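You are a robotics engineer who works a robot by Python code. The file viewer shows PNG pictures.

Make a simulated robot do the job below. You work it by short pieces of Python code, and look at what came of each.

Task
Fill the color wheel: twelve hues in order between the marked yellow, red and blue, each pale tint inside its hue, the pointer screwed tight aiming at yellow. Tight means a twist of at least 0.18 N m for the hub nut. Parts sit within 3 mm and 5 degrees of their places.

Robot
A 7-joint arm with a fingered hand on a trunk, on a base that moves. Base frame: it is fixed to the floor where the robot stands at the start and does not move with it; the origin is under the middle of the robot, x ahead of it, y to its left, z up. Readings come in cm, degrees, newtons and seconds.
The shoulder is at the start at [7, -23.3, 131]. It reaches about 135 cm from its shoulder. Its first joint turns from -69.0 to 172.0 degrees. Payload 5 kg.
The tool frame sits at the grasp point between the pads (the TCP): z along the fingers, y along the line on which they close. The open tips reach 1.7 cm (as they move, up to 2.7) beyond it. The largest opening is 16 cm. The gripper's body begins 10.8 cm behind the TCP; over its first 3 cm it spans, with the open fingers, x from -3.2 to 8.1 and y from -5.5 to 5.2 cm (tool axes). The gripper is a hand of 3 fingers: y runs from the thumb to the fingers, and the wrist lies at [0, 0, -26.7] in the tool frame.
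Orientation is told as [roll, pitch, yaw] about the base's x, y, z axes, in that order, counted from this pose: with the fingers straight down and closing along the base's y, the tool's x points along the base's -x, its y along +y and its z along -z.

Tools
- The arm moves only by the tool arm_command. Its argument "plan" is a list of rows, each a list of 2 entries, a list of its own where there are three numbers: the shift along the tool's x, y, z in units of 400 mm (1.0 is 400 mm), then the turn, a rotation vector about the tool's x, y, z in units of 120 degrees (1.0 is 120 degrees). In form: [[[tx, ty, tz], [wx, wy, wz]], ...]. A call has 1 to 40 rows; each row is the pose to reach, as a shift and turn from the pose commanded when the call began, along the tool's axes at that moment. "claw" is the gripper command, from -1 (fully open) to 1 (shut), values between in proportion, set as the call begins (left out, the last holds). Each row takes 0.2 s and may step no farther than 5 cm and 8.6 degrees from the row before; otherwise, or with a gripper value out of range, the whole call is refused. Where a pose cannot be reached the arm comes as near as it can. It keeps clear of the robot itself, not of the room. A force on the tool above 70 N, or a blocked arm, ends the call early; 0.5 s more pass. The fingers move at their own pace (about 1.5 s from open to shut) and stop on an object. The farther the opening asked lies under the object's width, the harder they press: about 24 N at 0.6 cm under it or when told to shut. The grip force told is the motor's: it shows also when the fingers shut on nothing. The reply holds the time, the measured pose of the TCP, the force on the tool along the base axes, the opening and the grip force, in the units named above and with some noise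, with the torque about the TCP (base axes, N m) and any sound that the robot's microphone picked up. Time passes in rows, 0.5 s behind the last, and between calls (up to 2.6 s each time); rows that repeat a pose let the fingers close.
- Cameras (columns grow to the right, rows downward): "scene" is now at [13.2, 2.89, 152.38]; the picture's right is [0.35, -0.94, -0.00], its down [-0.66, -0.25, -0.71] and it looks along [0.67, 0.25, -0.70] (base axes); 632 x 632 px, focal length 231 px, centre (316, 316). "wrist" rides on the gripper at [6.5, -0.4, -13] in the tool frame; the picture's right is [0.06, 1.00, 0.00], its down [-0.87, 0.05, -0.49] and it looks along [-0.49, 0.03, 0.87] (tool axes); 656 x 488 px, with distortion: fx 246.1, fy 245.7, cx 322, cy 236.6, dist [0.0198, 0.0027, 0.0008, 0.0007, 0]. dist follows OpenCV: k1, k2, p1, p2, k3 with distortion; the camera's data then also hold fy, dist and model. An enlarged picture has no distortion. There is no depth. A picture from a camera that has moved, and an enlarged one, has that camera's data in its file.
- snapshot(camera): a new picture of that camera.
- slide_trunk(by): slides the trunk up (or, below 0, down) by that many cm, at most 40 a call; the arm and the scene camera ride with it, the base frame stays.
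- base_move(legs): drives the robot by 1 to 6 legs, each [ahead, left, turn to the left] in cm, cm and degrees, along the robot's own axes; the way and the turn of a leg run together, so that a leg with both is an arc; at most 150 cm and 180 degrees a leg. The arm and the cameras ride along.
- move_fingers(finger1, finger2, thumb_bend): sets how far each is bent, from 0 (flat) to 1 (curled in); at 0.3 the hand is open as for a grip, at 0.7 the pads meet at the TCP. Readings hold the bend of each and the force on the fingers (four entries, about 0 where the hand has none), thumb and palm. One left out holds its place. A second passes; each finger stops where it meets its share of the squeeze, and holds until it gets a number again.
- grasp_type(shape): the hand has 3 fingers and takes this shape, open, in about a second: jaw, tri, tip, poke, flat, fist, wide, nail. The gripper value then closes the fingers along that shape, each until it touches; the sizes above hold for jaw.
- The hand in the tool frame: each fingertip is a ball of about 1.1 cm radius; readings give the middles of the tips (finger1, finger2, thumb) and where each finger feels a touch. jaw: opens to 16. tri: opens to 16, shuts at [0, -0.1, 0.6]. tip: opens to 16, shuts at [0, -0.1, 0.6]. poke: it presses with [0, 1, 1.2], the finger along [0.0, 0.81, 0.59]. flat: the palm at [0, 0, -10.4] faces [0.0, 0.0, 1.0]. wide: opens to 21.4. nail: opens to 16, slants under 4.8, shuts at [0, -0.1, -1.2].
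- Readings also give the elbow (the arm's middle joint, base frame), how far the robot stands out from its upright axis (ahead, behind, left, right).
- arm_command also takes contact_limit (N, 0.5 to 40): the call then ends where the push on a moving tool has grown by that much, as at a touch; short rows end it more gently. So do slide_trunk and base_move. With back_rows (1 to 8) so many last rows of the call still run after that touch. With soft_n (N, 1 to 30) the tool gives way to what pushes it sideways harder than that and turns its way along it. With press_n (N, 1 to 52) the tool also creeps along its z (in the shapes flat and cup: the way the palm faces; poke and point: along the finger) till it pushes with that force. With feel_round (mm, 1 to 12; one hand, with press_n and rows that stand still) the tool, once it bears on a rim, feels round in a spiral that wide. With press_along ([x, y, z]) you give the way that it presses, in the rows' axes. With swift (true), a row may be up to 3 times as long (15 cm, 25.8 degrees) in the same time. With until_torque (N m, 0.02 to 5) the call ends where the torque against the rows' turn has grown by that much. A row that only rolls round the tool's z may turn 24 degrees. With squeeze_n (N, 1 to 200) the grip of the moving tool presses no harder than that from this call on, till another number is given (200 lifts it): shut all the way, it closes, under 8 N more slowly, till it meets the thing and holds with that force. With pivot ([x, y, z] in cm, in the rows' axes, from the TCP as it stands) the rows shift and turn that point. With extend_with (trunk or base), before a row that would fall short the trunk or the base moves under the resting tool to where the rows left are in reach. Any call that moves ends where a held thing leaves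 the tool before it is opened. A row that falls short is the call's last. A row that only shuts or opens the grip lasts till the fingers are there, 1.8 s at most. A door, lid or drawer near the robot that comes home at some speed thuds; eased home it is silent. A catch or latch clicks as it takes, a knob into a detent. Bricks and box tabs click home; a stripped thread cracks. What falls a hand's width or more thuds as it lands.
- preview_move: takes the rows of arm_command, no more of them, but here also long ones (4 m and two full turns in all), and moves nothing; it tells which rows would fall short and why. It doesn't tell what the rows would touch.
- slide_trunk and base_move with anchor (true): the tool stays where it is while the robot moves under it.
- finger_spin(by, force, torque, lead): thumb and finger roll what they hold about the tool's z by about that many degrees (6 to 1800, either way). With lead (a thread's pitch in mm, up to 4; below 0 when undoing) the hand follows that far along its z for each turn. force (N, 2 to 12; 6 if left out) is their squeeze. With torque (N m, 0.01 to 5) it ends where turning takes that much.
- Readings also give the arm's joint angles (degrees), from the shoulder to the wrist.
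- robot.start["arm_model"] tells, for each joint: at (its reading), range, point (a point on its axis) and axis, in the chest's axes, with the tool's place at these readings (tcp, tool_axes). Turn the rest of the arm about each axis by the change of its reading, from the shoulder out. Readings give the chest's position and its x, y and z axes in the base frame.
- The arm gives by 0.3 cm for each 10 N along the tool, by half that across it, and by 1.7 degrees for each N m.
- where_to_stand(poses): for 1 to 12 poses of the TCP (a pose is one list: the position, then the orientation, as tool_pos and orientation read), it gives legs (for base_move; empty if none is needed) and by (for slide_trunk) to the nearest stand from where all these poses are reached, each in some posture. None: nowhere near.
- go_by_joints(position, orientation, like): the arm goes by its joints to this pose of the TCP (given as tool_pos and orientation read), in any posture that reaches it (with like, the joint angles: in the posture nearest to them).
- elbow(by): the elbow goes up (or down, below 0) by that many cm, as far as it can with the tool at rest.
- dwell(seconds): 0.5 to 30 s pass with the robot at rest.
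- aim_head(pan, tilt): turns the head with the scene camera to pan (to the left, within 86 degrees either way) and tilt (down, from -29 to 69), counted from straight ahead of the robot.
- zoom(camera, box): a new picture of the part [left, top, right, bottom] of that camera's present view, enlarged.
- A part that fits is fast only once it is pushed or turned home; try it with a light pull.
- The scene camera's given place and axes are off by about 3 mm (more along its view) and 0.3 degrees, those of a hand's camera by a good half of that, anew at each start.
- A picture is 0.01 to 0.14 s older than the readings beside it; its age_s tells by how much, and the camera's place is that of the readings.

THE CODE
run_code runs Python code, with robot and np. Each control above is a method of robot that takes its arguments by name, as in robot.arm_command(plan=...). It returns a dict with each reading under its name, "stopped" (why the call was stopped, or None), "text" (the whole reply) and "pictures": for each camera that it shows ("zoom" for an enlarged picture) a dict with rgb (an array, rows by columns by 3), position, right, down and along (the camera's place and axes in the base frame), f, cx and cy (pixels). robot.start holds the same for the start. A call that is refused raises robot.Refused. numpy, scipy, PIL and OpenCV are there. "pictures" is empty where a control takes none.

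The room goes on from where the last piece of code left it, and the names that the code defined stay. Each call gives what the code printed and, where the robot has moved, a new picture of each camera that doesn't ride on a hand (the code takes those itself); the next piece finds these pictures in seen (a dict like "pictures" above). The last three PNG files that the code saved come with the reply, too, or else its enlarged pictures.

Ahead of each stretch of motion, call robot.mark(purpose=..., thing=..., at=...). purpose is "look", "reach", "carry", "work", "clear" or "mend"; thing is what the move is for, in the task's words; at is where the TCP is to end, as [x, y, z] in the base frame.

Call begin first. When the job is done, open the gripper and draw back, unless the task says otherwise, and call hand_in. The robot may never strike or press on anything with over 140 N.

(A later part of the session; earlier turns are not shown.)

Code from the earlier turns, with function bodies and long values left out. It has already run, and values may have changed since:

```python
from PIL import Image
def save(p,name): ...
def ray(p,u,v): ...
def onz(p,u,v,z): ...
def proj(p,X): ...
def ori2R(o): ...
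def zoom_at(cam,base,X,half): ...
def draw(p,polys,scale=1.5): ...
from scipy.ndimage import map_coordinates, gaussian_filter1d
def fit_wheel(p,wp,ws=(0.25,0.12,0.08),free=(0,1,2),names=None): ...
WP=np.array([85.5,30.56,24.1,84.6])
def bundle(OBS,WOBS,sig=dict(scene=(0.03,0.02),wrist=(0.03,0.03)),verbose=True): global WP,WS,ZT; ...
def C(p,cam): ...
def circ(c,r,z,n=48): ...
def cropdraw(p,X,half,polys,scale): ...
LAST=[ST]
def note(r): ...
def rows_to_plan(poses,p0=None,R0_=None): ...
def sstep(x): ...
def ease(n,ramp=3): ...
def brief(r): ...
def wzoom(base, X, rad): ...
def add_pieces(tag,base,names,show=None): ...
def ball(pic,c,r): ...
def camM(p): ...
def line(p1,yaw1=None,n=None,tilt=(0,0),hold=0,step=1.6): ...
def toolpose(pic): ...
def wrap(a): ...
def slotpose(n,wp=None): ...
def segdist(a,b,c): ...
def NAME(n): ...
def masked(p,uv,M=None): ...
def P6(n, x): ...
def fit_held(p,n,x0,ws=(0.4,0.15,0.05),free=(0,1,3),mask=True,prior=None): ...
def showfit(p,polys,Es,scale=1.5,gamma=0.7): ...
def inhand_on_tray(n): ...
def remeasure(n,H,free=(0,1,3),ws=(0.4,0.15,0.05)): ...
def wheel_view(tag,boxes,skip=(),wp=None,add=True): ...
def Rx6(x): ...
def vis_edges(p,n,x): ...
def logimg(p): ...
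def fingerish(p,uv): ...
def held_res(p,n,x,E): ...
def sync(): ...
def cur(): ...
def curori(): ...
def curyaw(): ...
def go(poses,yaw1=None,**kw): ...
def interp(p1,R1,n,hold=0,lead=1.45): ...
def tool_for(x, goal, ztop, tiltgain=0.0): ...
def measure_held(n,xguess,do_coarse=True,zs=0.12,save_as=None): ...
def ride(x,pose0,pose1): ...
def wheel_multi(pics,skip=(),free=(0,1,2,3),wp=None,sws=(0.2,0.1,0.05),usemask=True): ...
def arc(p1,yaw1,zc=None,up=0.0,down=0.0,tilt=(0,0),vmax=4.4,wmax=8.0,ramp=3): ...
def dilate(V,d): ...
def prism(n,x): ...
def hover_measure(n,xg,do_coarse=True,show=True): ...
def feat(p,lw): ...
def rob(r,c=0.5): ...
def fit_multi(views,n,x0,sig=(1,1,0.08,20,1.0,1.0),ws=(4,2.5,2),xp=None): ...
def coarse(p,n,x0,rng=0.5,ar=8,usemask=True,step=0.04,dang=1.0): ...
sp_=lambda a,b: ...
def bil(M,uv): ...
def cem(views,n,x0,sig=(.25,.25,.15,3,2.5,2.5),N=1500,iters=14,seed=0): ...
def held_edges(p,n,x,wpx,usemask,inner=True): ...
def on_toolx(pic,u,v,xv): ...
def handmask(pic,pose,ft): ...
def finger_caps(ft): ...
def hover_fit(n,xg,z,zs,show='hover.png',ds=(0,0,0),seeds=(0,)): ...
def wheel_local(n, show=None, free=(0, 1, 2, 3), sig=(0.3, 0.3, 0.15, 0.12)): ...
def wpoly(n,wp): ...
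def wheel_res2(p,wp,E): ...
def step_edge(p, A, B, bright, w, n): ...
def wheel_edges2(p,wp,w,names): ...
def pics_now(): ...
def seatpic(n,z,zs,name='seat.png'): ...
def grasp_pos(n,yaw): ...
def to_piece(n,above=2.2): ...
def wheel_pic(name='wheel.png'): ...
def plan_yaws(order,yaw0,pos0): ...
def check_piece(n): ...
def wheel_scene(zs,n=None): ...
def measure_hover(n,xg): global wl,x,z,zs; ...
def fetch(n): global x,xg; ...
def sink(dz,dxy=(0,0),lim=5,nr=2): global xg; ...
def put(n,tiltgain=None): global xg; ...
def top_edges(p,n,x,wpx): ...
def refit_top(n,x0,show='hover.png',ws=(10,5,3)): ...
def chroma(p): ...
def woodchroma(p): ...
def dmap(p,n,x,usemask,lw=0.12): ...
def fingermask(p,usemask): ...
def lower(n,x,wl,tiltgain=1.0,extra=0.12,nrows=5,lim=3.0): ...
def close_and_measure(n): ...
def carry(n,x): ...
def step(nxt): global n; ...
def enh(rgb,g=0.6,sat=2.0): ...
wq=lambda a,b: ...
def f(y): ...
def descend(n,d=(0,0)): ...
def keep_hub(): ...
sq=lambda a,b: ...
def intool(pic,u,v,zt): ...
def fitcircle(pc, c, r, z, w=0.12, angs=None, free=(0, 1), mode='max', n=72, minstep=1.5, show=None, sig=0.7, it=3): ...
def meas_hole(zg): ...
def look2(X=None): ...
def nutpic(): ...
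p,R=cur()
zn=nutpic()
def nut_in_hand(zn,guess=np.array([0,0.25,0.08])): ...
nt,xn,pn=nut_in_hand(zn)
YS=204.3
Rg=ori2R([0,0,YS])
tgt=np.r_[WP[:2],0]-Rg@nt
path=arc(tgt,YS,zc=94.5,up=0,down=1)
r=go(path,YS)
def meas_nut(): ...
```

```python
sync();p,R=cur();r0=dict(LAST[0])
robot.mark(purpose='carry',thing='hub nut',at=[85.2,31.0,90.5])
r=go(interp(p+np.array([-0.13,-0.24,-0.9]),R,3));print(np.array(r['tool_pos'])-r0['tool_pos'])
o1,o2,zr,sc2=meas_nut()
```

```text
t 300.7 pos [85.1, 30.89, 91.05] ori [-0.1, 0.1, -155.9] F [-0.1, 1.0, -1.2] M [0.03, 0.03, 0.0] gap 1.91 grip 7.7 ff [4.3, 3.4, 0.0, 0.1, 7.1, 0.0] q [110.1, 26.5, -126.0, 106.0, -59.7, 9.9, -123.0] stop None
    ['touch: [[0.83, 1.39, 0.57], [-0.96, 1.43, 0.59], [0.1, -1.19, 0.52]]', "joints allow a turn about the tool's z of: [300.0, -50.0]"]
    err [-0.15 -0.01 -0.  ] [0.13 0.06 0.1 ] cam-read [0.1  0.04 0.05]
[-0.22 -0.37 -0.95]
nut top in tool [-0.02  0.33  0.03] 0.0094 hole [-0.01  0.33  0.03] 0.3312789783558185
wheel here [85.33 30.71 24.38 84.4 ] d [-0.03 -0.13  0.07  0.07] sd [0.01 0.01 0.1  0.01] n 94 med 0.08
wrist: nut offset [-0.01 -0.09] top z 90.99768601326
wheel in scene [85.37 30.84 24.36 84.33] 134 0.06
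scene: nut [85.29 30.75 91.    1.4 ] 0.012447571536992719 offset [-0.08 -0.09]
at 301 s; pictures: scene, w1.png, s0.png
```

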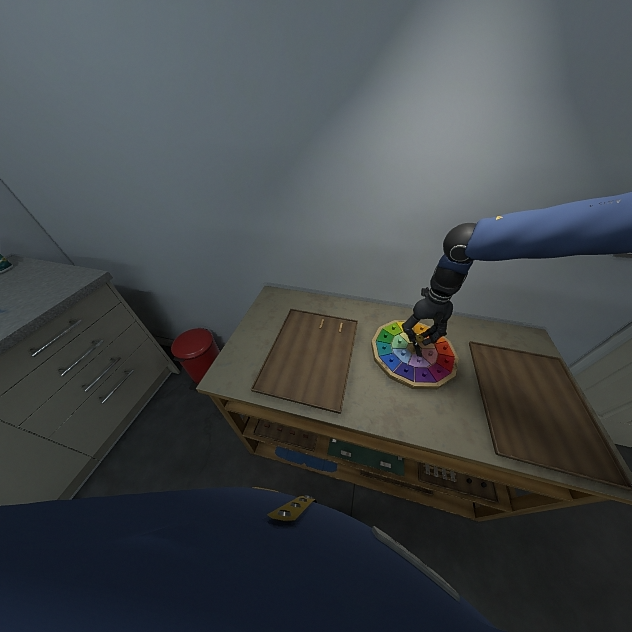

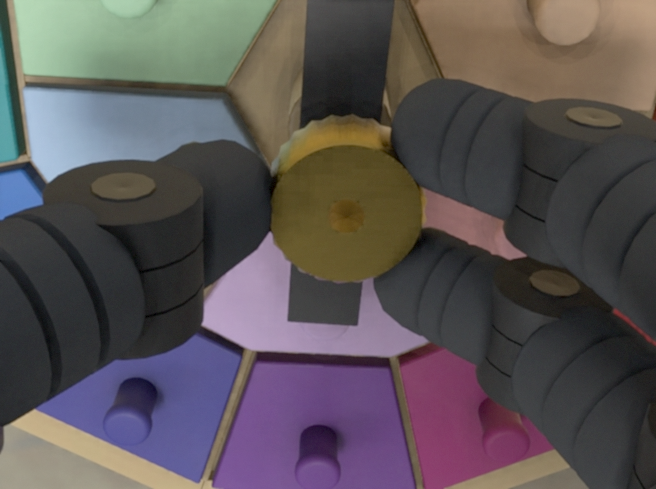

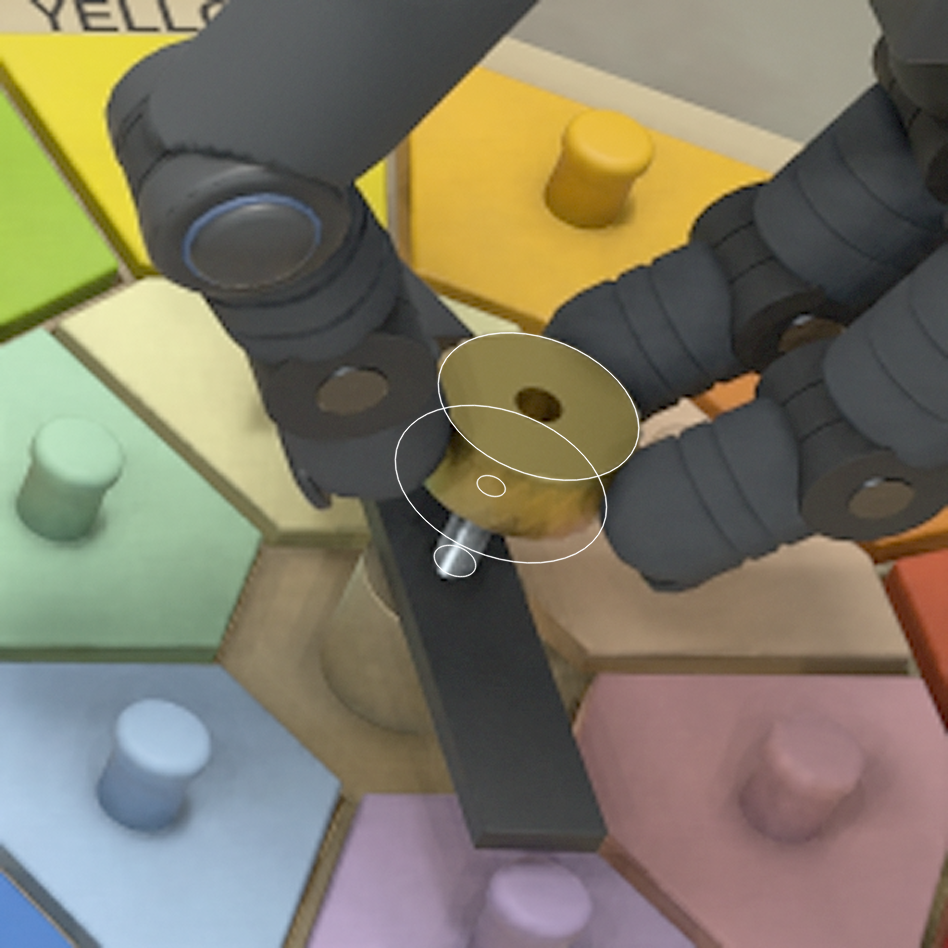

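```python
sync();p,R=cur();r0=dict(LAST[0])
robot.mark(purpose='carry',thing='hub nut',at=[85.15,31.0,90.2])
poses=[(p+np.array([0.04,0.08,-dz]),R) for dz in (0.08,0.22,0.4,0.6,0.85,1.1,1.35,1.6)]
r=go(poses,contact_limit=3);print(np.array(r['tool_pos'])-r0['tool_pos']);print(r['fingertips'])
o1,o2,zr,sc2=meas_nut()
```

```text
t 303.1 pos [85.12, 30.98, 89.54] ori [-0.1, 0.1, -155.9] F [1.6, 0.4, -0.5] M [0.0, 0.01, -0.01] gap 1.91 grip 7.8 ff [5.3, 3.7, 0.0, 0.0, 7.2, 0.0] q [108.9, 26.2, -126.2, 105.5, -59.2, 9.0, -123.2] stop stopped in row 8: the force on the tool changed by as much as was asked; the commanded pose now lies on the row's line, as far along as the tool got
    ['touch: [[0.92, 1.35, 0.58], [-0.9, 1.38, 0.75], [0.12, -1.24, 0.51]]', "joints allow a turn about the tool's z of: [300.0, -50.0]", "stopped in row 8: the force on the tool changed by as much as was asked; the commanded pose now lies on the row's line, as far along as the tool got"]
    err [0.02 0.03 0.23] [0.1  0.01 0.02] cam-read [0.14 0.06 0.18]
[ 0.02  0.09 -1.51]
[[1.47, 2.08, 0.57], [-1.54, 1.97, 0.72], [0.07, -2.2, 0.53]]
nut top in tool [-0.02  0.33  0.04] 0.0055 hole [0.02 0.32 0.04] 0.3025397774983426
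wheel here [85.29 30.82 24.35 84.41] d [-0.08 -0.02  0.04  0.09] sd [0.05 0.06 0.12 0.09] n 43 med 0.13
wrist: nut offset [ 0.09 -0.09] top z 89.59282338884523
wheel in scene [85.37 30.84 24.37 84.33] 129 0.08
scene: nut [85.22 30.88 89.59  1.4 ] 0.01118370448350059 offset [-0.15  0.04]
at 303 s; pictures: scene, w1.png, s0.png
```

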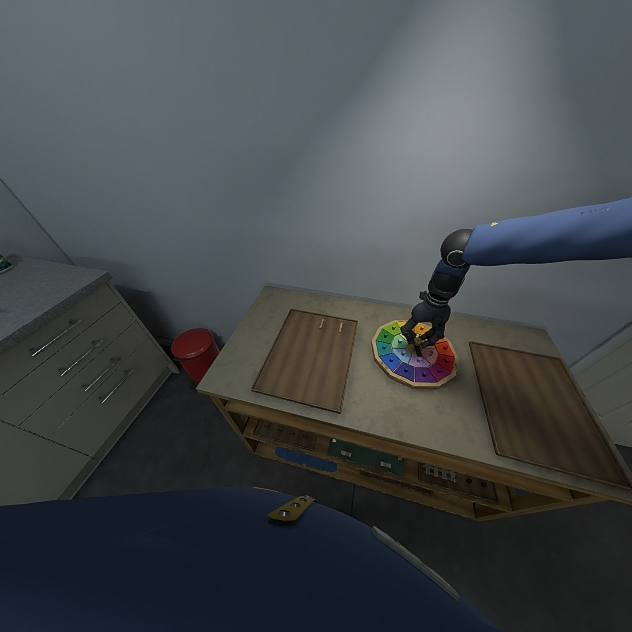

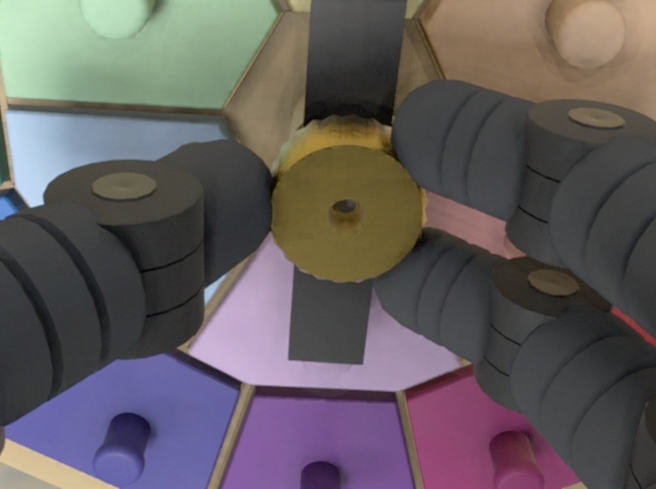

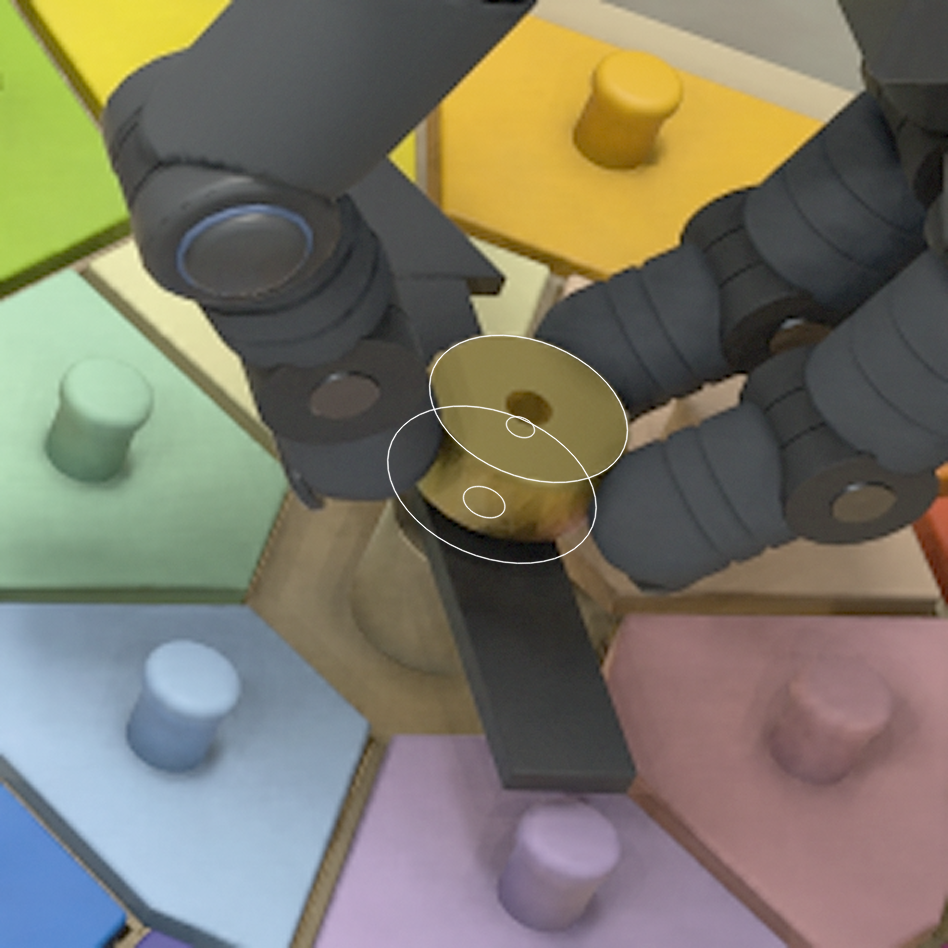

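```python
robot.mark(purpose='work',thing='hub nut',at=[85.15,31.0,89.05])
r0=dict(LAST[0])
r=note(robot.arm_command(plan=[[[0,0,0],[0,0,0]]]*4,press_n=3));brief(r);print(np.array(r['tool_pos'])-r0['tool_pos']);print(r['fingertips'])
sync()
zn=nutpic();nt,xn,pn=nut_in_hand(zn,np.array([-0.04,0.33,0.06]))
r=robot.zoom(camera='wrist',box=[327-27,226-20,327+27,226+20]);z6=r['pictures']['zoom']
q=dict(z6);q['rgb']=np.clip(255*(z6['rgb']/255.*1.6)**0.8,0,255).astype(np.uint8);save(q,'w0.png')
```

```text
t 304.0 pos [85.12, 30.97, 89.5] ori [-0.1, 0.1, -155.9] F [0.9, 1.3, 2.8] M [-0.01, -0.01, 0.0] gap 1.91 grip 7.9 ff [5.7, 3.8, 0.0, 0.0, 8.0, 0.1] q [108.9, 26.3, -126.2, 105.5, -59.2, 8.9, -123.2] stop None
    ['mean force: [1.29, 1.04, 1.78]', 'touch: [[1.02, 1.47, 0.59], [-0.87, 1.42, 0.62], [0.13, -1.27, 0.47]]', "joints allow a turn about the tool's z of: [300.0, -50.0]"]
[ 0.   -0.01 -0.04]
[[1.47, 2.08, 0.57], [-1.51, 2.04, 0.58], [0.07, -2.2, 0.53]]
nut top in tool [-0.03  0.33  0.03] 0.005 hole [0.01 0.31 0.03] 0.30440215263316395
at 304 s; pictures: scene, w1.png, w0.png
```

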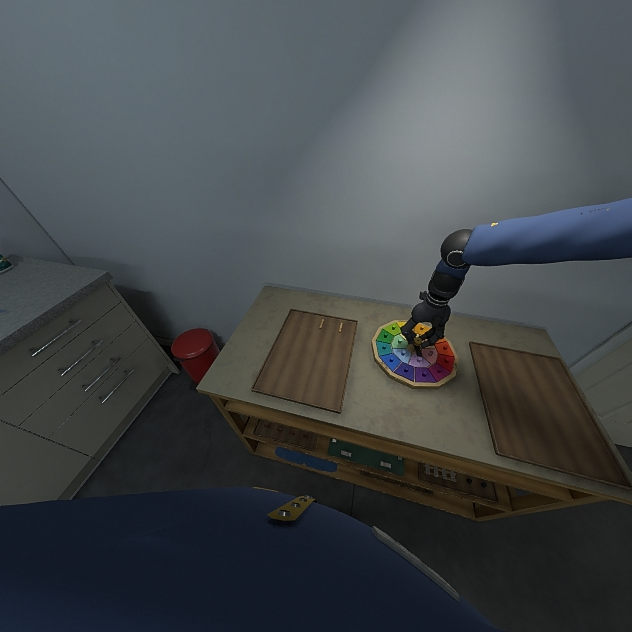

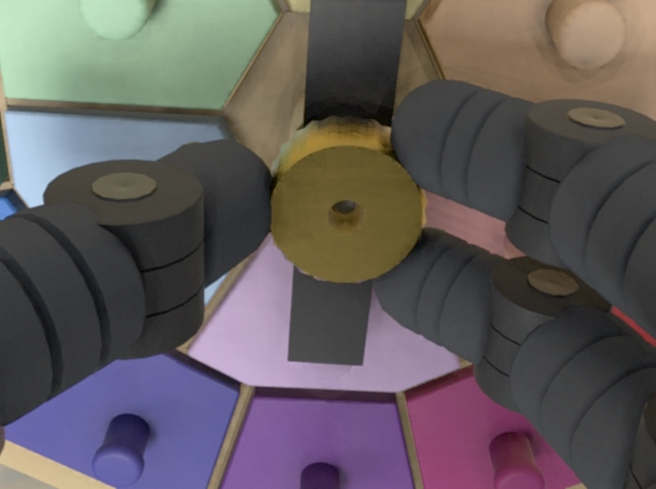

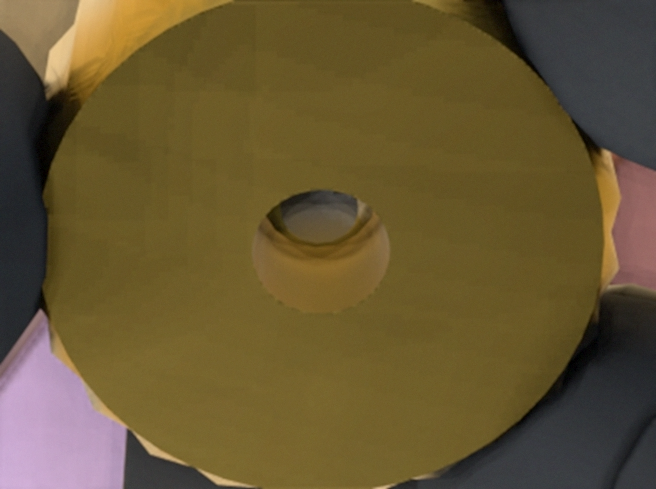

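```python
r0=dict(LAST[0])
r=note(robot.finger_spin(by=360,lead=1.0,torque=0.06,force=6));print(r['text'])
sync()
def pointer_dir(show=True):
    pw=sync();pc=C(pw,'wrist');p,R=cur()
    zt=C(robot.zoom(camera='wrist',box=[230,50,430,199])['pictures']['zoom'],'wrist')
    zb=C(robot.zoom(camera='wrist',box=[322-54.7,260-40.7,322+54.7,260+40.7])['pictures']['zoom'],'wrist')
    return pw,zt,zb
zn=nutpic();nt,xn,pn=nut_in_hand(zn,np.array([-0.04,0.33,0.06]))
r=robot.zoom(camera='wrist',box=[327-27,226-20,327+27,226+20]);z6=r['pictures']['zoom']
q=dict(z6);q['rgb']=np.clip(255*(z6['rgb']/255.*1.6)**0.8,0,255).astype(np.uint8);save(q,'w0.png')
ps=robot.snapshot(camera='scene')['pictures']['scene']
zs2=zoom_at('scene',ps,np.r_[WP[:2],88],24);q=dict(zs2);q['rgb']=np.clip(255*(zs2['rgb']/255.*1.2)**0.6,0,255).astype(np.uint8);save(q,'s0.png')
```

```text
time: 323.9
tool_pos: [85.2, 30.84, 89.15]
orientation: [0.3, 0.2, 24.3]
contact_force: [0.3, -0.8, 0.2]
mean force: [0.9, 0.49, -0.14]
moment: [0.0, 0.0, -0.02]
finger_gap: 2.9
grasp_force: 0.0
shape: tip
bend: [0.63, 0.63, 0.63]
finger forces: [0.0, 0.1, 0.0, 0.0, 0.5, 0.0]
fingertips: [[1.52, 2.46, 0.66], [-1.51, 2.57, 0.62], [-0.07, -2.68, 0.56]]
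touch: [-, -, [0.0, -1.59, 0.48]]
joint angles: [88.0, 32.8, -95.3, 102.2, -84.1, -3.1, 49.6]
elbow: [69.85, -9.0, 130.2]
trunk travel left (down, up): [-71.1, 22.9]
robot x, y, heading: [9.79, 37.16, 4.4]
stands out: [81.6, 28.0, 28.0, 59.2]
chest position: [10.7, 36.98, 132.26]
chest axes: [[0.9967, 0.0808, -0.005], [-0.0808, 0.9967, 0.0035], [0.0052, -0.003, 1.0]]
head pan, tilt: [20.6, 44.5]
fingers rolled: 360.0
strokes: 3
nut top in tool [ 0.54  0.07 -1.24] 0.0258 hole [ 0.54  0.05 -1.24] 0.32608465402841874
at 324 s; pictures: scene, w1.png, w0.png, s0.png
```

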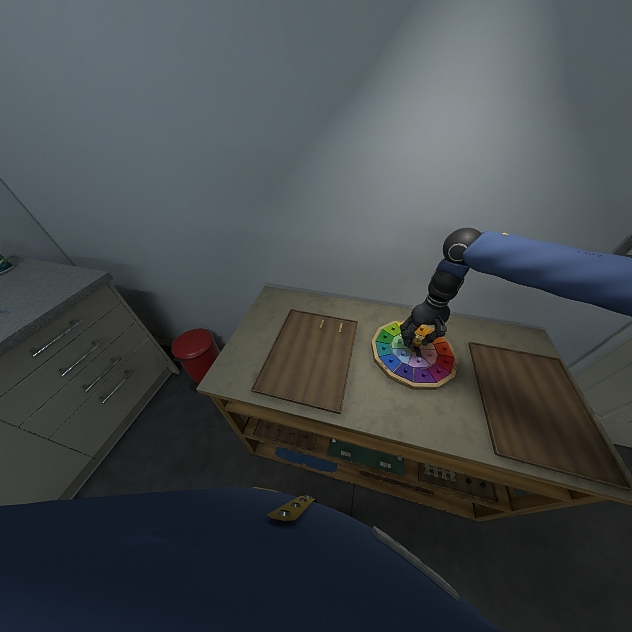

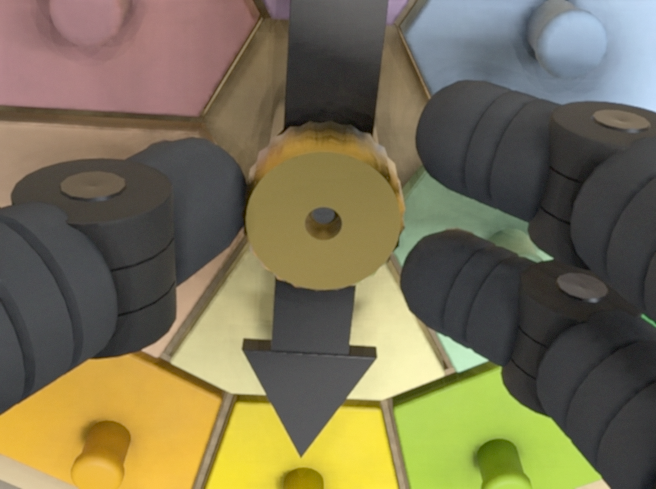

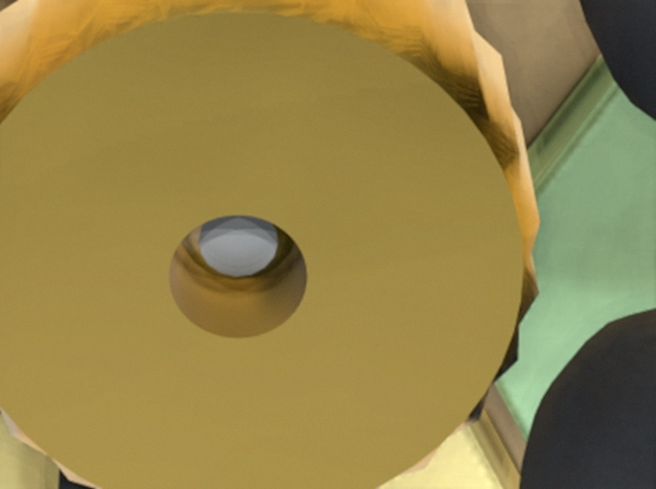

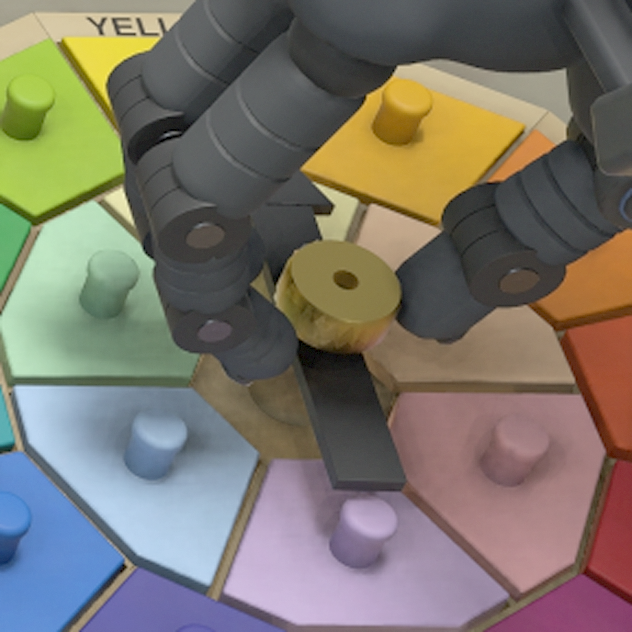

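```python
def status(save_=True):
    ps=robot.snapshot(camera='scene')['pictures']['scene']
    zs=zoom_at('scene',ps,np.r_[WP[:2],86],52.6);ws=wheel_scene(zs)
    zs2=zoom_at('scene',ps,np.r_[WP[:2],88],24);sc2=C(zs2,'scene')
    best=None
    for z0 in (89.0,89.25,89.5):
        xh,ph,m=fitcircle(sc2,ws[:2],1.4,z0,w=0.14,free=(0,1),minstep=0.5)
        if best is None or m<best[2]: best=(xh,ph,m)
    xh=best[0];o,d=ray(sc2,*proj(sc2,xh[:3])[0])
    t=((ws[:2]-o[:2])@d[:2])/(d[:2]@d[:2]);X=o+t*d
    print('scene: nut top on axis',X,'fit',round(best[2],4))
    q=dict(sc2);q['rgb']=np.clip(255*(sc2['rgb']/255.*1.2)**0.6,0,255).astype(np.uint8)
    Image.fromarray(draw(q,[circ(X,1.4,X[2])]+[pointer_poly(ws[:2],WP[2],87.2)],1.5)).save('s0.png')
    return ws,X,sc2
def pointer_poly(c,a,z):
    P=np.array([[-4.95,.9],[4.5,.9],[4.5,1.58],[7.75,0],[4.5,-1.58],[4.5,-.9],[-4.95,-.9]]);a=np.radians(a)
    return np.c_[c+P@np.array([[np.cos(a),np.sin(a)],[-np.sin(a),np.cos(a)]]),np.full(len(P),z)]
ws,X,sc2=status()
zc=C(zn,'wrist');p,R=toolpose(zn)
c0=onz(zc,323,220,89.4);xn,pn,m=fitcircle(zc,c0,1.4,89.4,w=0.1,free=(0,1,2),minstep=0.8,it=4);print('wrist nut',xn,m,R.T@(xn[:3]-p),p)
w=wheel_local(None)
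a=onz(zc,301,457,87.2+w[3]-WP[3]);print('tip',a,np.degrees(np.arctan2(*(a[:2]-xn[:2])[::-1])),np.linalg.norm(a[:2]-xn[:2]))
a=onz(zc,331,60,87.2+w[3]-WP[3]);b=onz(zc,301,457,87.2+w[3]-WP[3]);a1=(onz(zc,287.5,60,87.2)+onz(zc,379,60,87.2))/2;print(np.degrees(np.arctan2(*(onz(zc,301,457,87.2)-a1)[1::-1])))
```

```text
wheel in scene [85.36 30.84 24.37 84.33] 127 0.08
scene: nut top on axis [85.36 30.85 89.35] fit 0.006
wrist nut [85.23 30.87 89.36  1.4 ] 0.002389465185103301 [-0.1  -0.08 -0.15] [85.11 30.9  89.21]
wheel here [85.23 30.9  24.39 84.33] d [-0.14  0.05  0.08 -0.  ] sd [0.01 0.01 0.09 0.01] n 99 med 0.15
tip [92.27 33.94 87.2 ] 23.54512025974335 7.680352277168527
23.48209859694082
at 324 s; pictures: s0.png
```

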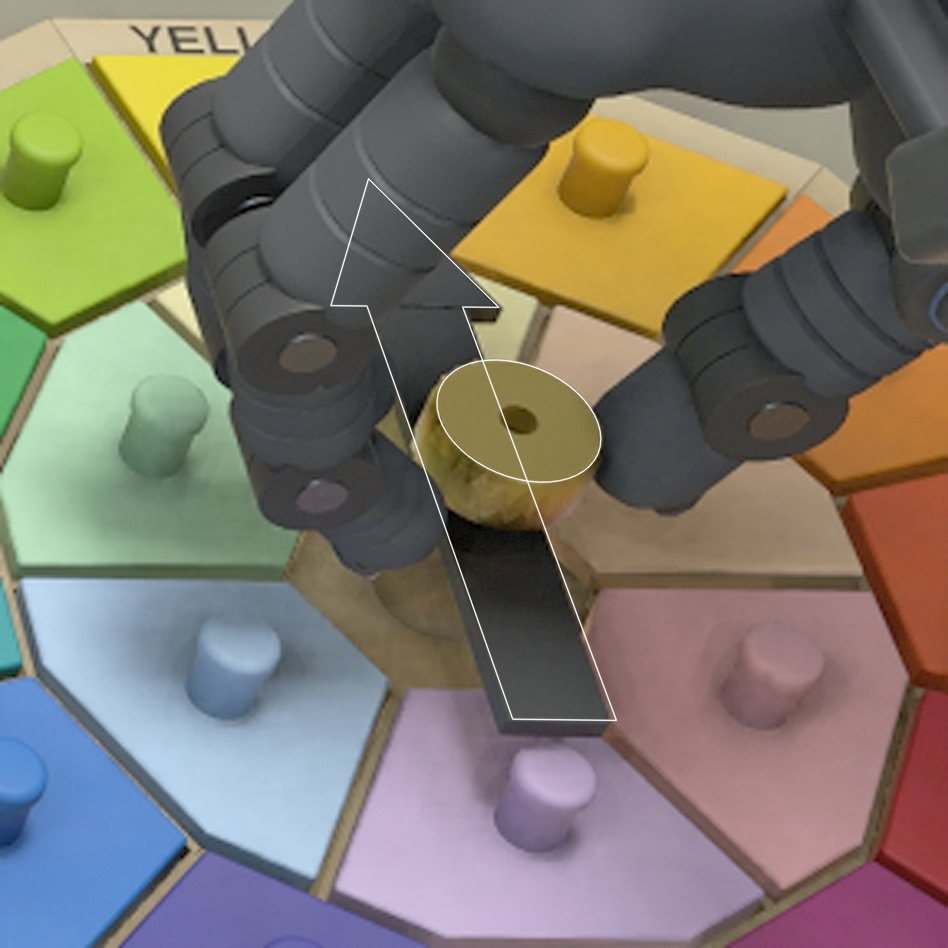

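```python
PIV=[0.0,0.25,0.0]
def rollrows(deg,step,shift=(0,0,0),lead=0.0,ramp=2):
    n=2
    while np.max(np.diff(np.r_[0,ease(n,ramp)]))*abs(deg)>step: n+=1
    return [[[shift[0]/40,shift[1]/40,(shift[2]+lead*deg*s/360)/40],[0,0,float(deg*s/120)]] for s in ease(n,ramp)]
def fwd(deg,shift=(0,0,0),step=16,sq=6,tq=0.07):
    first=[[[shift[0]/40,shift[1]/40,shift[2]/40],[0,0,0]]]
    r=note(robot.arm_command(plan=first*2+rollrows(deg,step,shift,lead=0.1),claw=1,squeeze_n=sq,until_torque=tq,pivot=PIV))
    brief(r);print(r['fingertips']);sync();return r
robot.mark(purpose='work',thing='hub nut',at=[85.3,30.75,89.15])
try:
    r=fwd(95,shift=(-0.08,-0.3,-0.03))
except robot.Refused as e: print('refused',e)
zn=nutpic()
```

```text
t 326.6 pos [85.13, 30.79, 89.24] ori [-0.4, -0.1, -70.8] F [3.9, 0.9, 0.3] M [0.0, -0.05, 0.01] gap 2.19 grip 5.9 ff [3.1, 5.0, 0.0, 0.0, 2.3, 0.0] q [100.3, 30.3, -113.4, 104.0, -70.6, 4.2, 148.1] stop None
    ['touch: [[0.78, 1.12, 0.62], [-0.97, 1.39, 0.68], [-0.1, -1.29, 0.43]]', "joints allow a turn about the tool's z of: [20.0, -330.0]"]
[[1.47, 1.66, 0.56], [-1.54, 2.06, 0.68], [0.01, -2.29, 0.33]]
at 327 s; pictures: scene, w1.png
```

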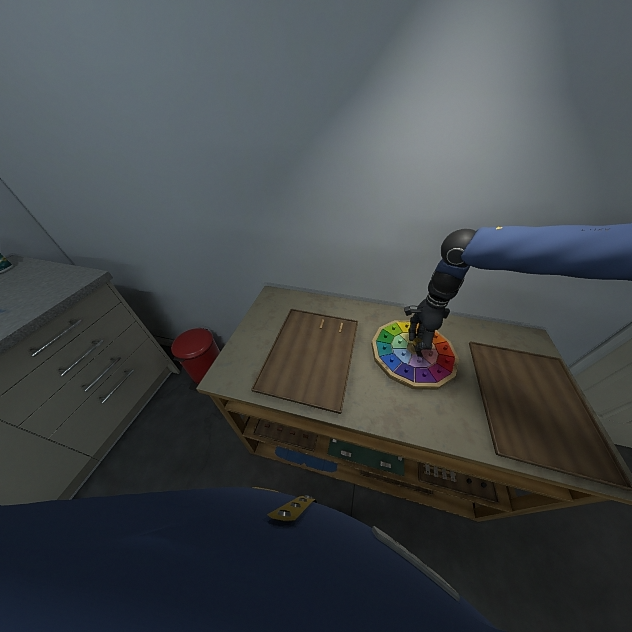

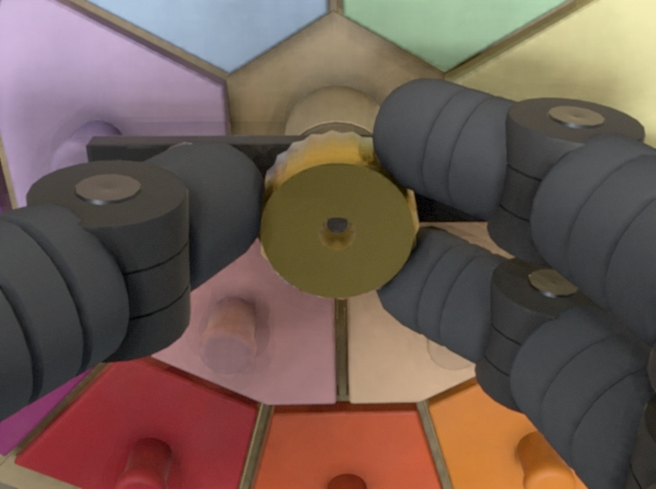

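```python
def nut_tool(zn=None):
    if zn is None: zn=nutpic()
    zc=C(zn,'wrist');p,R=toolpose(zn);best=None
    for gx in (-0.3,0,0.3):
      for gy in (-0.1,0.3):
        for gz in (-0.1,0.25):
            g=p+R@np.array([gx,gy,gz])
            try: xn,pn,m=fitcircle(zc,g,1.4,g[2],w=0.12,free=(0,1,2),minstep=0.8,it=3,n=36)
            except Exception: continue
            t=R.T@(xn[:3]-p)
            if abs(t[2])<0.6 and (best is None or m<best[1]): best=(t,m)
    t=best[0];rd=LAST[0];X=np.array(rd['tool_pos'])+ori2R(rd['orientation'])@t
    print('nut in tool',t,round(best[1],4),'by reading',X);return t
t=nut_tool(zn)
def back(deg,t,zt=89.2,step=23):
    # open, roll back about the nut's axis, recentre so the nut ends at PIV
    rd=LAST[0];dz=rd['tool_pos'][2]-zt
    sh=np.array([t[0]-PIV[0],t[1]-PIV[1],dz])
    rows=[[[0,0,0],[0,0,0]],[list(sh/40),[0,0,0]]]+rollrows(-deg,step,sh)
    r=note(robot.arm_command(plan=[[[float(x) for x in a],[float(x) for x in b]] for a,b in rows],claw=1-3.5/8,pivot=PIV))
    brief(r);print(r['fingertips']);sync();return r
r=back(300,t*np.array([0.7,1,1])+np.array([0,0.03,0]))
zn=nutpic();t=nut_tool(zn)
ws,X,sc2=status()
```

```text
nut in tool [-0.31  0.19 -0.08] 0.0035 by reading [85.41 30.56 89.32]
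t 332.2 pos [85.18, 30.68, 89.38] ori [-0.5, -0.2, -130.6] F [0.1, -0.4, 0.0] M [-0.02, -0.01, -0.01] gap 3.45 grip 0.1 ff [0.1, 0.1, 0.0, 0.0, 0.1, 0.0] q [115.8, 20.7, -138.5, 106.1, -47.0, 13.6, -144.6] stop None
    ["joints allow a turn about the tool's z of: [320.0, -30.0]"]
[[1.49, 2.83, 0.63], [-1.55, 2.81, 0.65], [-0.02, -2.92, 0.51]]
nut in tool [-0.09  0.12  0.  ] 0.0065 by reading [85.21 30.53 89.38]
wheel in scene [85.36 30.84 24.39 84.33] 136 0.07
scene: nut top on axis [85.36 30.85 89.34] fit 0.0106
at 332 s; pictures: scene, w1.png, s0.png
```

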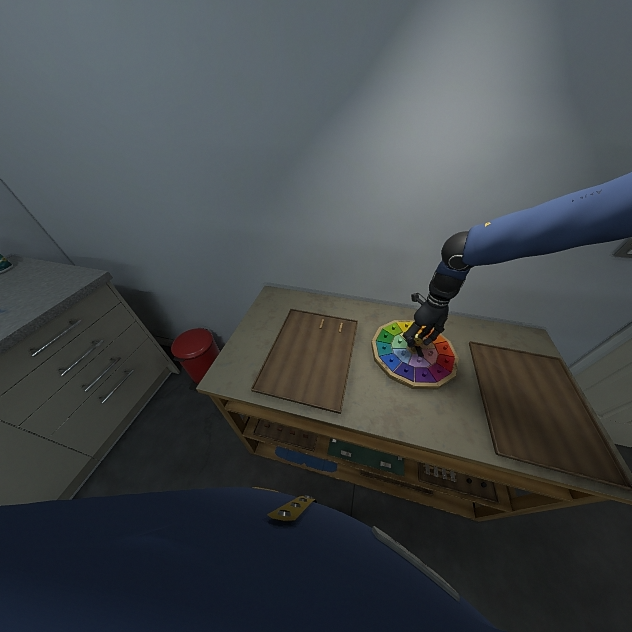

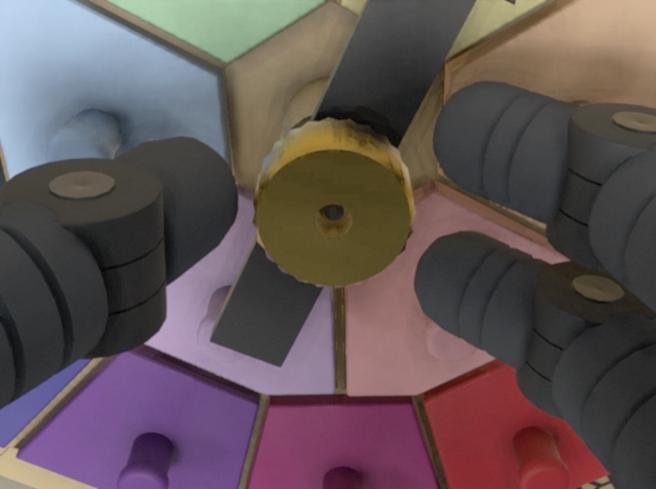

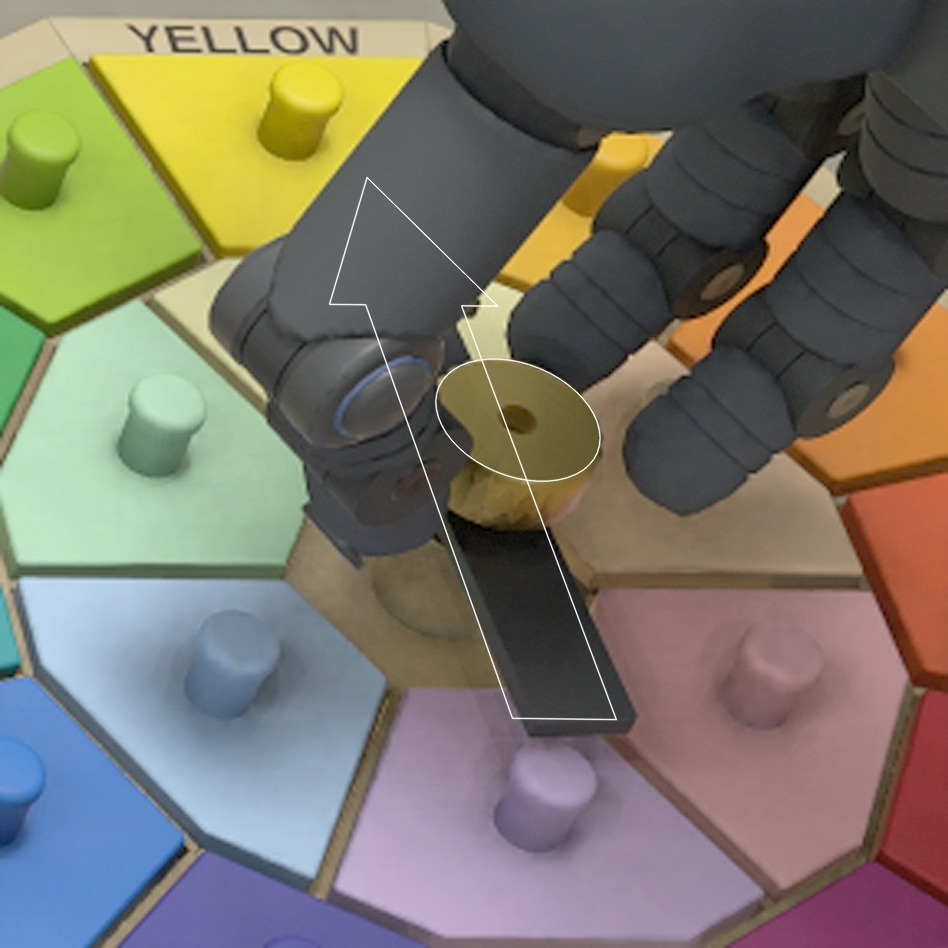

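```python
def pointer_angle(pc,c,a0,zt=87.2,rng=12,save_=None):
    # darkness of the pointer's silhouette against the coloured pieces, scanned over angle
    g=pc['rgb'].astype(float).max(2);H,W=g.shape
    from scipy.ndimage import map_coordinates
    out=[]
    As=np.arange(a0-rng,a0+rng,0.1)
    cam=np.array(pc['position'])
    for a in As:
        d=np.array([np.cos(np.radians(a)),np.sin(np.radians(a))]);n=np.array([-d[1],d[0]]);sc_=[]
        for side in (1,-1):
            for s in np.r_[np.linspace(-4.8,-2.6,14),np.linspace(2.6,4.3,10)]:
                P=c+s*d+side*0.88*n
                z=zt-0.45 if (cam[:2]-P)@(side*n)>0 else zt
                uv=proj(pc,[np.r_[P-side*n*0.05,z],np.r_[P+side*n*0.05,z]])
                if uv.min()<1 or uv[:,0].max()>W-2 or uv[:,1].max()>H-2: sc_.append(0);continue
                v=map_coordinates(g,[uv[:,1],uv[:,0]],order=1);sc_.append(np.clip(np.log((v[1]+5)/(v[0]+5)),0,1.0))
        out.append(np.sum(sc_))
    out=gaussian_filter1d(np.array(out),2);j=np.argmax(out)
    return round(float(As[j]),1),round(float(out[j]),1)
print('scene',pointer_angle(sc2,ws[:2],26))
zc=C(zn,'wrist');p,R=toolpose(zn);cw=(p+R@t)[:2]
print('wrist',pointer_angle(zc,cw,26,87.2+(p+R@t)[2]-89.34))
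pw=sync();save(pw,'w0.png')
pc=C(pw,'wrist');p,R=toolpose(pw);print(pointer_angle(pc,(p+R@t)[:2],26,87.2+(p+R@t)[2]-89.34))
```

```text
scene (28.7, 24.8)
wrist (29.1, 25.4)
(28.3, 19.3)
at 332 s; pictures: w0.png
```

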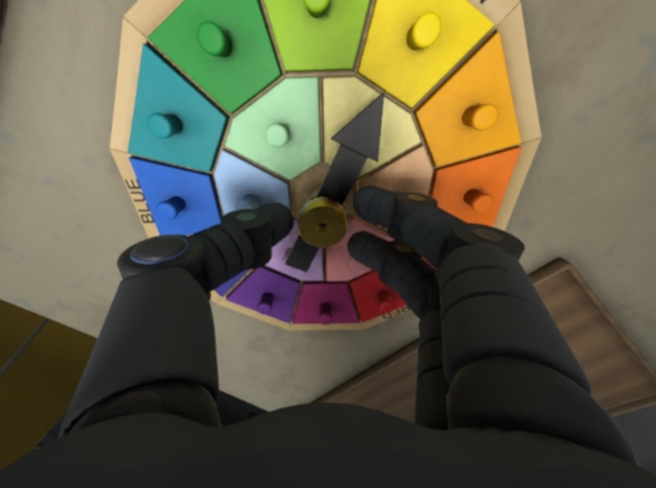

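```python
PIV=[0.08,0.26,0.0];TC_=np.array([-0.03,0.31])
def fwd(deg,t,zt=89.38,step=16,sq=6,tq=0.07):
    sh=np.array([t[0]-TC_[0],t[1]-TC_[1],LAST[0]['tool_pos'][2]-zt])
    rows=[[list(sh/40),[0,0,0]]]*2+rollrows(deg,step,sh,lead=0.0)
    r=note(robot.arm_command(plan=[[[float(x) for x in a],[float(x) for x in b]] for a,b in rows],claw=1,squeeze_n=sq,until_torque=tq,pivot=PIV))
    brief(r);print(r['fingertips']);sync();return r
def check():
    zn=nutpic();t=nut_tool(zn);ws,X,sc2=status()
    zc=C(zn,'wrist');p,R=toolpose(zn)
    print('pointer: scene',pointer_angle(sc2,ws[:2],25),'wrist',pointer_angle(zc,(p+R@t)[:2],25,87.2+(p+R@t)[2]-X[2]))
    return t
robot.mark(purpose='work',thing='hub nut',at=[85.1,30.6,89.35])
r=fwd(295,t)
t=check()
```

```text
t 337.1 pos [85.09, 30.56, 89.07] ori [-0.5, 0.4, -65.7] F [-3.3, -1.7, 0.3] M [-0.03, -0.03, 0.02] gap 1.93 grip 6.1 ff [3.7, 1.4, 0.0, 0.0, 7.7, 0.0] q [99.8, 30.8, -112.3, 104.0, -71.4, 4.3, 142.4] stop None
    ['touch: [[1.02, 1.34, 0.56], [-0.78, 1.52, 0.66], [0.17, -1.16, 0.49]]', "joints allow a turn about the tool's z of: [30.0, -320.0]"]
[[1.53, 2.13, 0.64], [-1.52, 2.14, 0.62], [0.0, -2.02, 0.51]]
nut in tool [-0.04  0.33  0.01] 0.0025 by reading [85.4  30.66 89.06]
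wheel in scene [85.36 30.84 24.37 84.33] 132 0.07
scene: nut top on axis [85.36 30.85 89.25] fit 0.0082
pointer: scene (28.7, 21.8) wrist (28.2, 8.7)
at 337 s; pictures: scene, w1.png, s0.png
```

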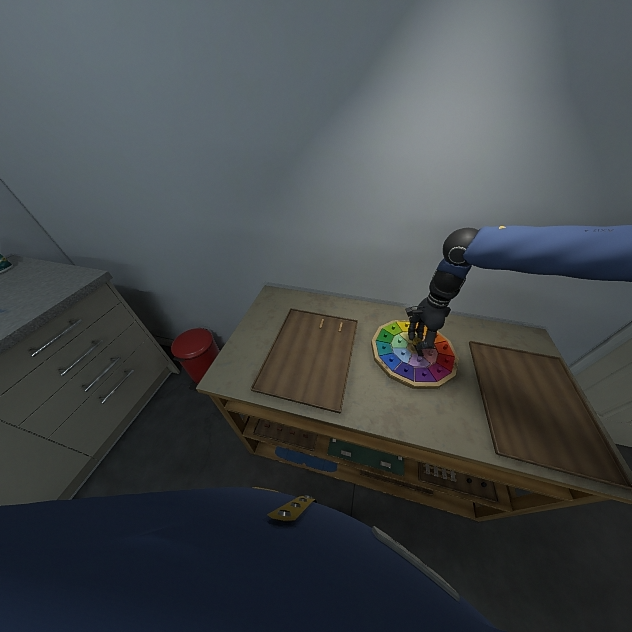

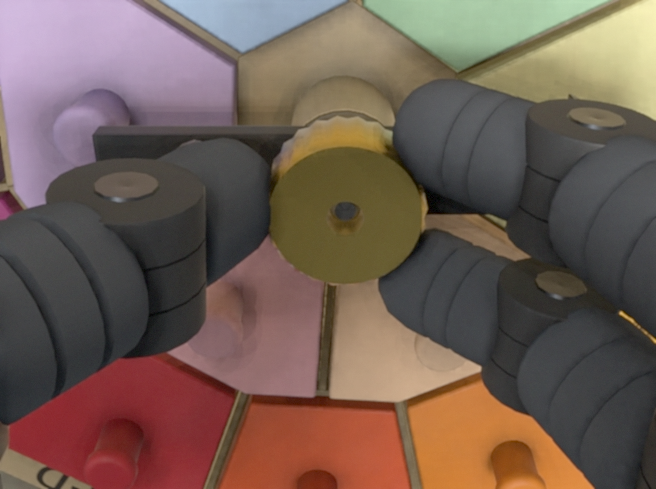

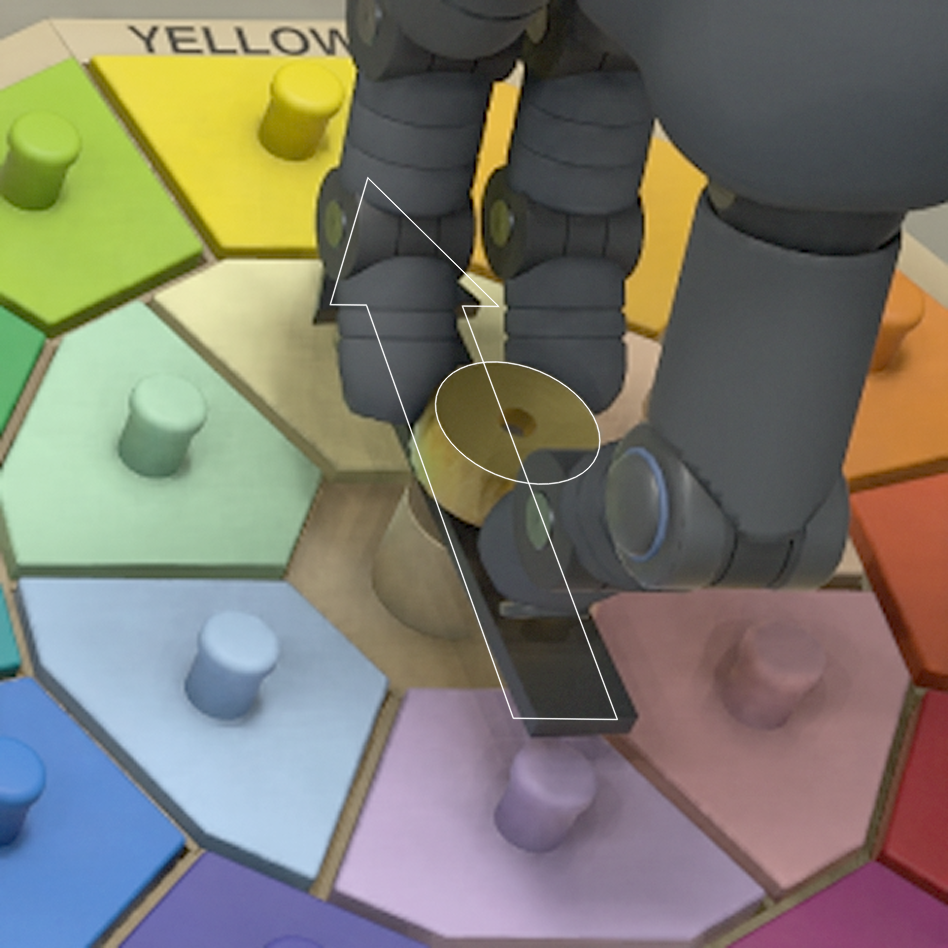

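```python
NZ=[89.25]
def check():
    zn=nutpic();t=nut_tool(zn);ws,X,sc2=status();NZ[0]=X[2]
    zc=C(zn,'wrist');p,R=toolpose(zn)
    print('pointer: scene',pointer_angle(sc2,ws[:2],25),'wrist',pointer_angle(zc,(p+R@t)[:2],25,87.2+(p+R@t)[2]-X[2]),'TCP z',round(X[2]+t[2],2))
    return t
def F(rows): return [[[float(x) for x in a],[float(x) for x in b]] for a,b in rows]
def back(deg,t,zt=89.7,step=23):
    dz=NZ[0]+t[2]-zt
    sh=np.array([t[0]-TC_[0],t[1]-TC_[1],dz])
    rows=[[[0,0,0],[0,0,0]],[list(sh/40),[0,0,0]]]+rollrows(-deg,step,sh)
    r=note(robot.arm_command(plan=F(rows),claw=1-3.4/8,pivot=PIV))
    brief(r);sync();return r
def fwd(deg,t,zt=89.36,step=16,sq=6,tq=0.07):
    sh=np.array([t[0]-TC_[0],t[1]-TC_[1],NZ[0]+t[2]-zt])
    rows=[[list(sh/40),[0,0,0]]]*2+rollrows(deg,step,sh,lead=0.0)
    r=note(robot.arm_command(plan=F(rows),claw=1,squeeze_n=sq,until_torque=tq,pivot=PIV))
    brief(r);sync();return r
def back(deg,t,zt=89.36,up=0.45,step=23):
    z0=NZ[0]+t[2];sh=np.array([t[0]-TC_[0],t[1]-TC_[1],z0-zt-up])
    rr=rollrows(-deg,step,sh)
    for k,f_ in zip((-3,-2,-1),(0.25,0.7,1.0)): rr[k][0][2]+=up*f_/40
    rows=[[[0,0,0],[0,0,0]],[list(sh/40),[0,0,0]]]+rr
    r=note(robot.arm_command(plan=F(rows),claw=1-3.4/8,pivot=PIV))
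    brief(r);sync();return r
robot.mark(purpose='work',thing='hub nut',at=[85.2,30.7,89.35])
r=back(280,t)
t=check()
```

```text
Traceback (most recent call last):
  File "code118", line 27, in <module>
    r=back(280,t)
  File "code118", line 24, in back
    r=note(robot.arm_command(plan=F(rows),claw=1-3.4/8,pivot=PIV))
           ~~~~~~~~~~~~~~~~~^^^^^^^^^^^^^^^^^^^^^^^^^^^^^^^^^^^^^
Refused: row 16 steps farther than a row can; nothing moved
at 337 s; pictures: scene
```

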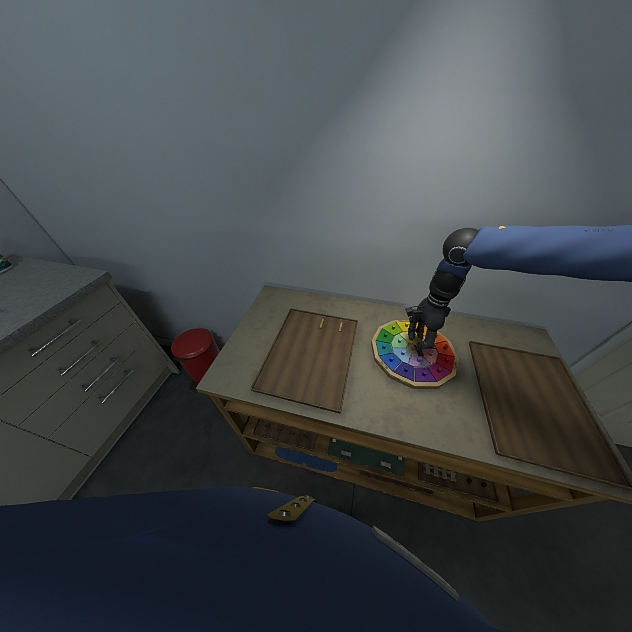

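```python
def back(deg,t,zt=89.36,up=0.45,step=23):
    z0=NZ[0]+t[2];sh=np.array([t[0]-TC_[0],t[1]-TC_[1],z0-zt-up])
    angs=[7.0]+list(7+(deg-14)*np.linspace(0,1,int(np.ceil((deg-14)/step))+1)[1:])+[deg]
    rows=[[[0,0,0],[0,0,0]]]+[[list(sh/40),[0,0,-a/120]] for a in angs]
    rows[-1][0][2]+=up/40
    r=note(robot.arm_command(plan=F(rows),claw=1-3.4/8,pivot=PIV))
    brief(r);sync();return r
r=back(280,t)
t=check()
```

```text
t 342.3 pos [85.12, 30.9, 89.41] ori [-0.2, -0.2, -145.8] F [0.6, 0.1, 0.4] M [0.0, 0.0, 0.02] gap 3.45 grip 0.0 ff [0.0, 0.0, 0.0, 0.1, 0.0, 0.1] q [118.1, 18.5, -142.0, 106.6, -43.2, 14.8, -127.7] stop None
    ["joints allow a turn about the tool's z of: [310.0, -40.0]"]
nut in tool [-0.01  0.21  0.04] 0.0058 by reading [85.23 30.72 89.37]
wheel in scene [85.37 30.84 24.36 84.33] 131 0.11
scene: nut top on axis [85.37 30.85 89.26] fit 0.0083
pointer: scene (28.7, 24.9) wrist (28.6, 29.9) TCP z 89.3
at 342 s; pictures: scene, w1.png, s0.png
```

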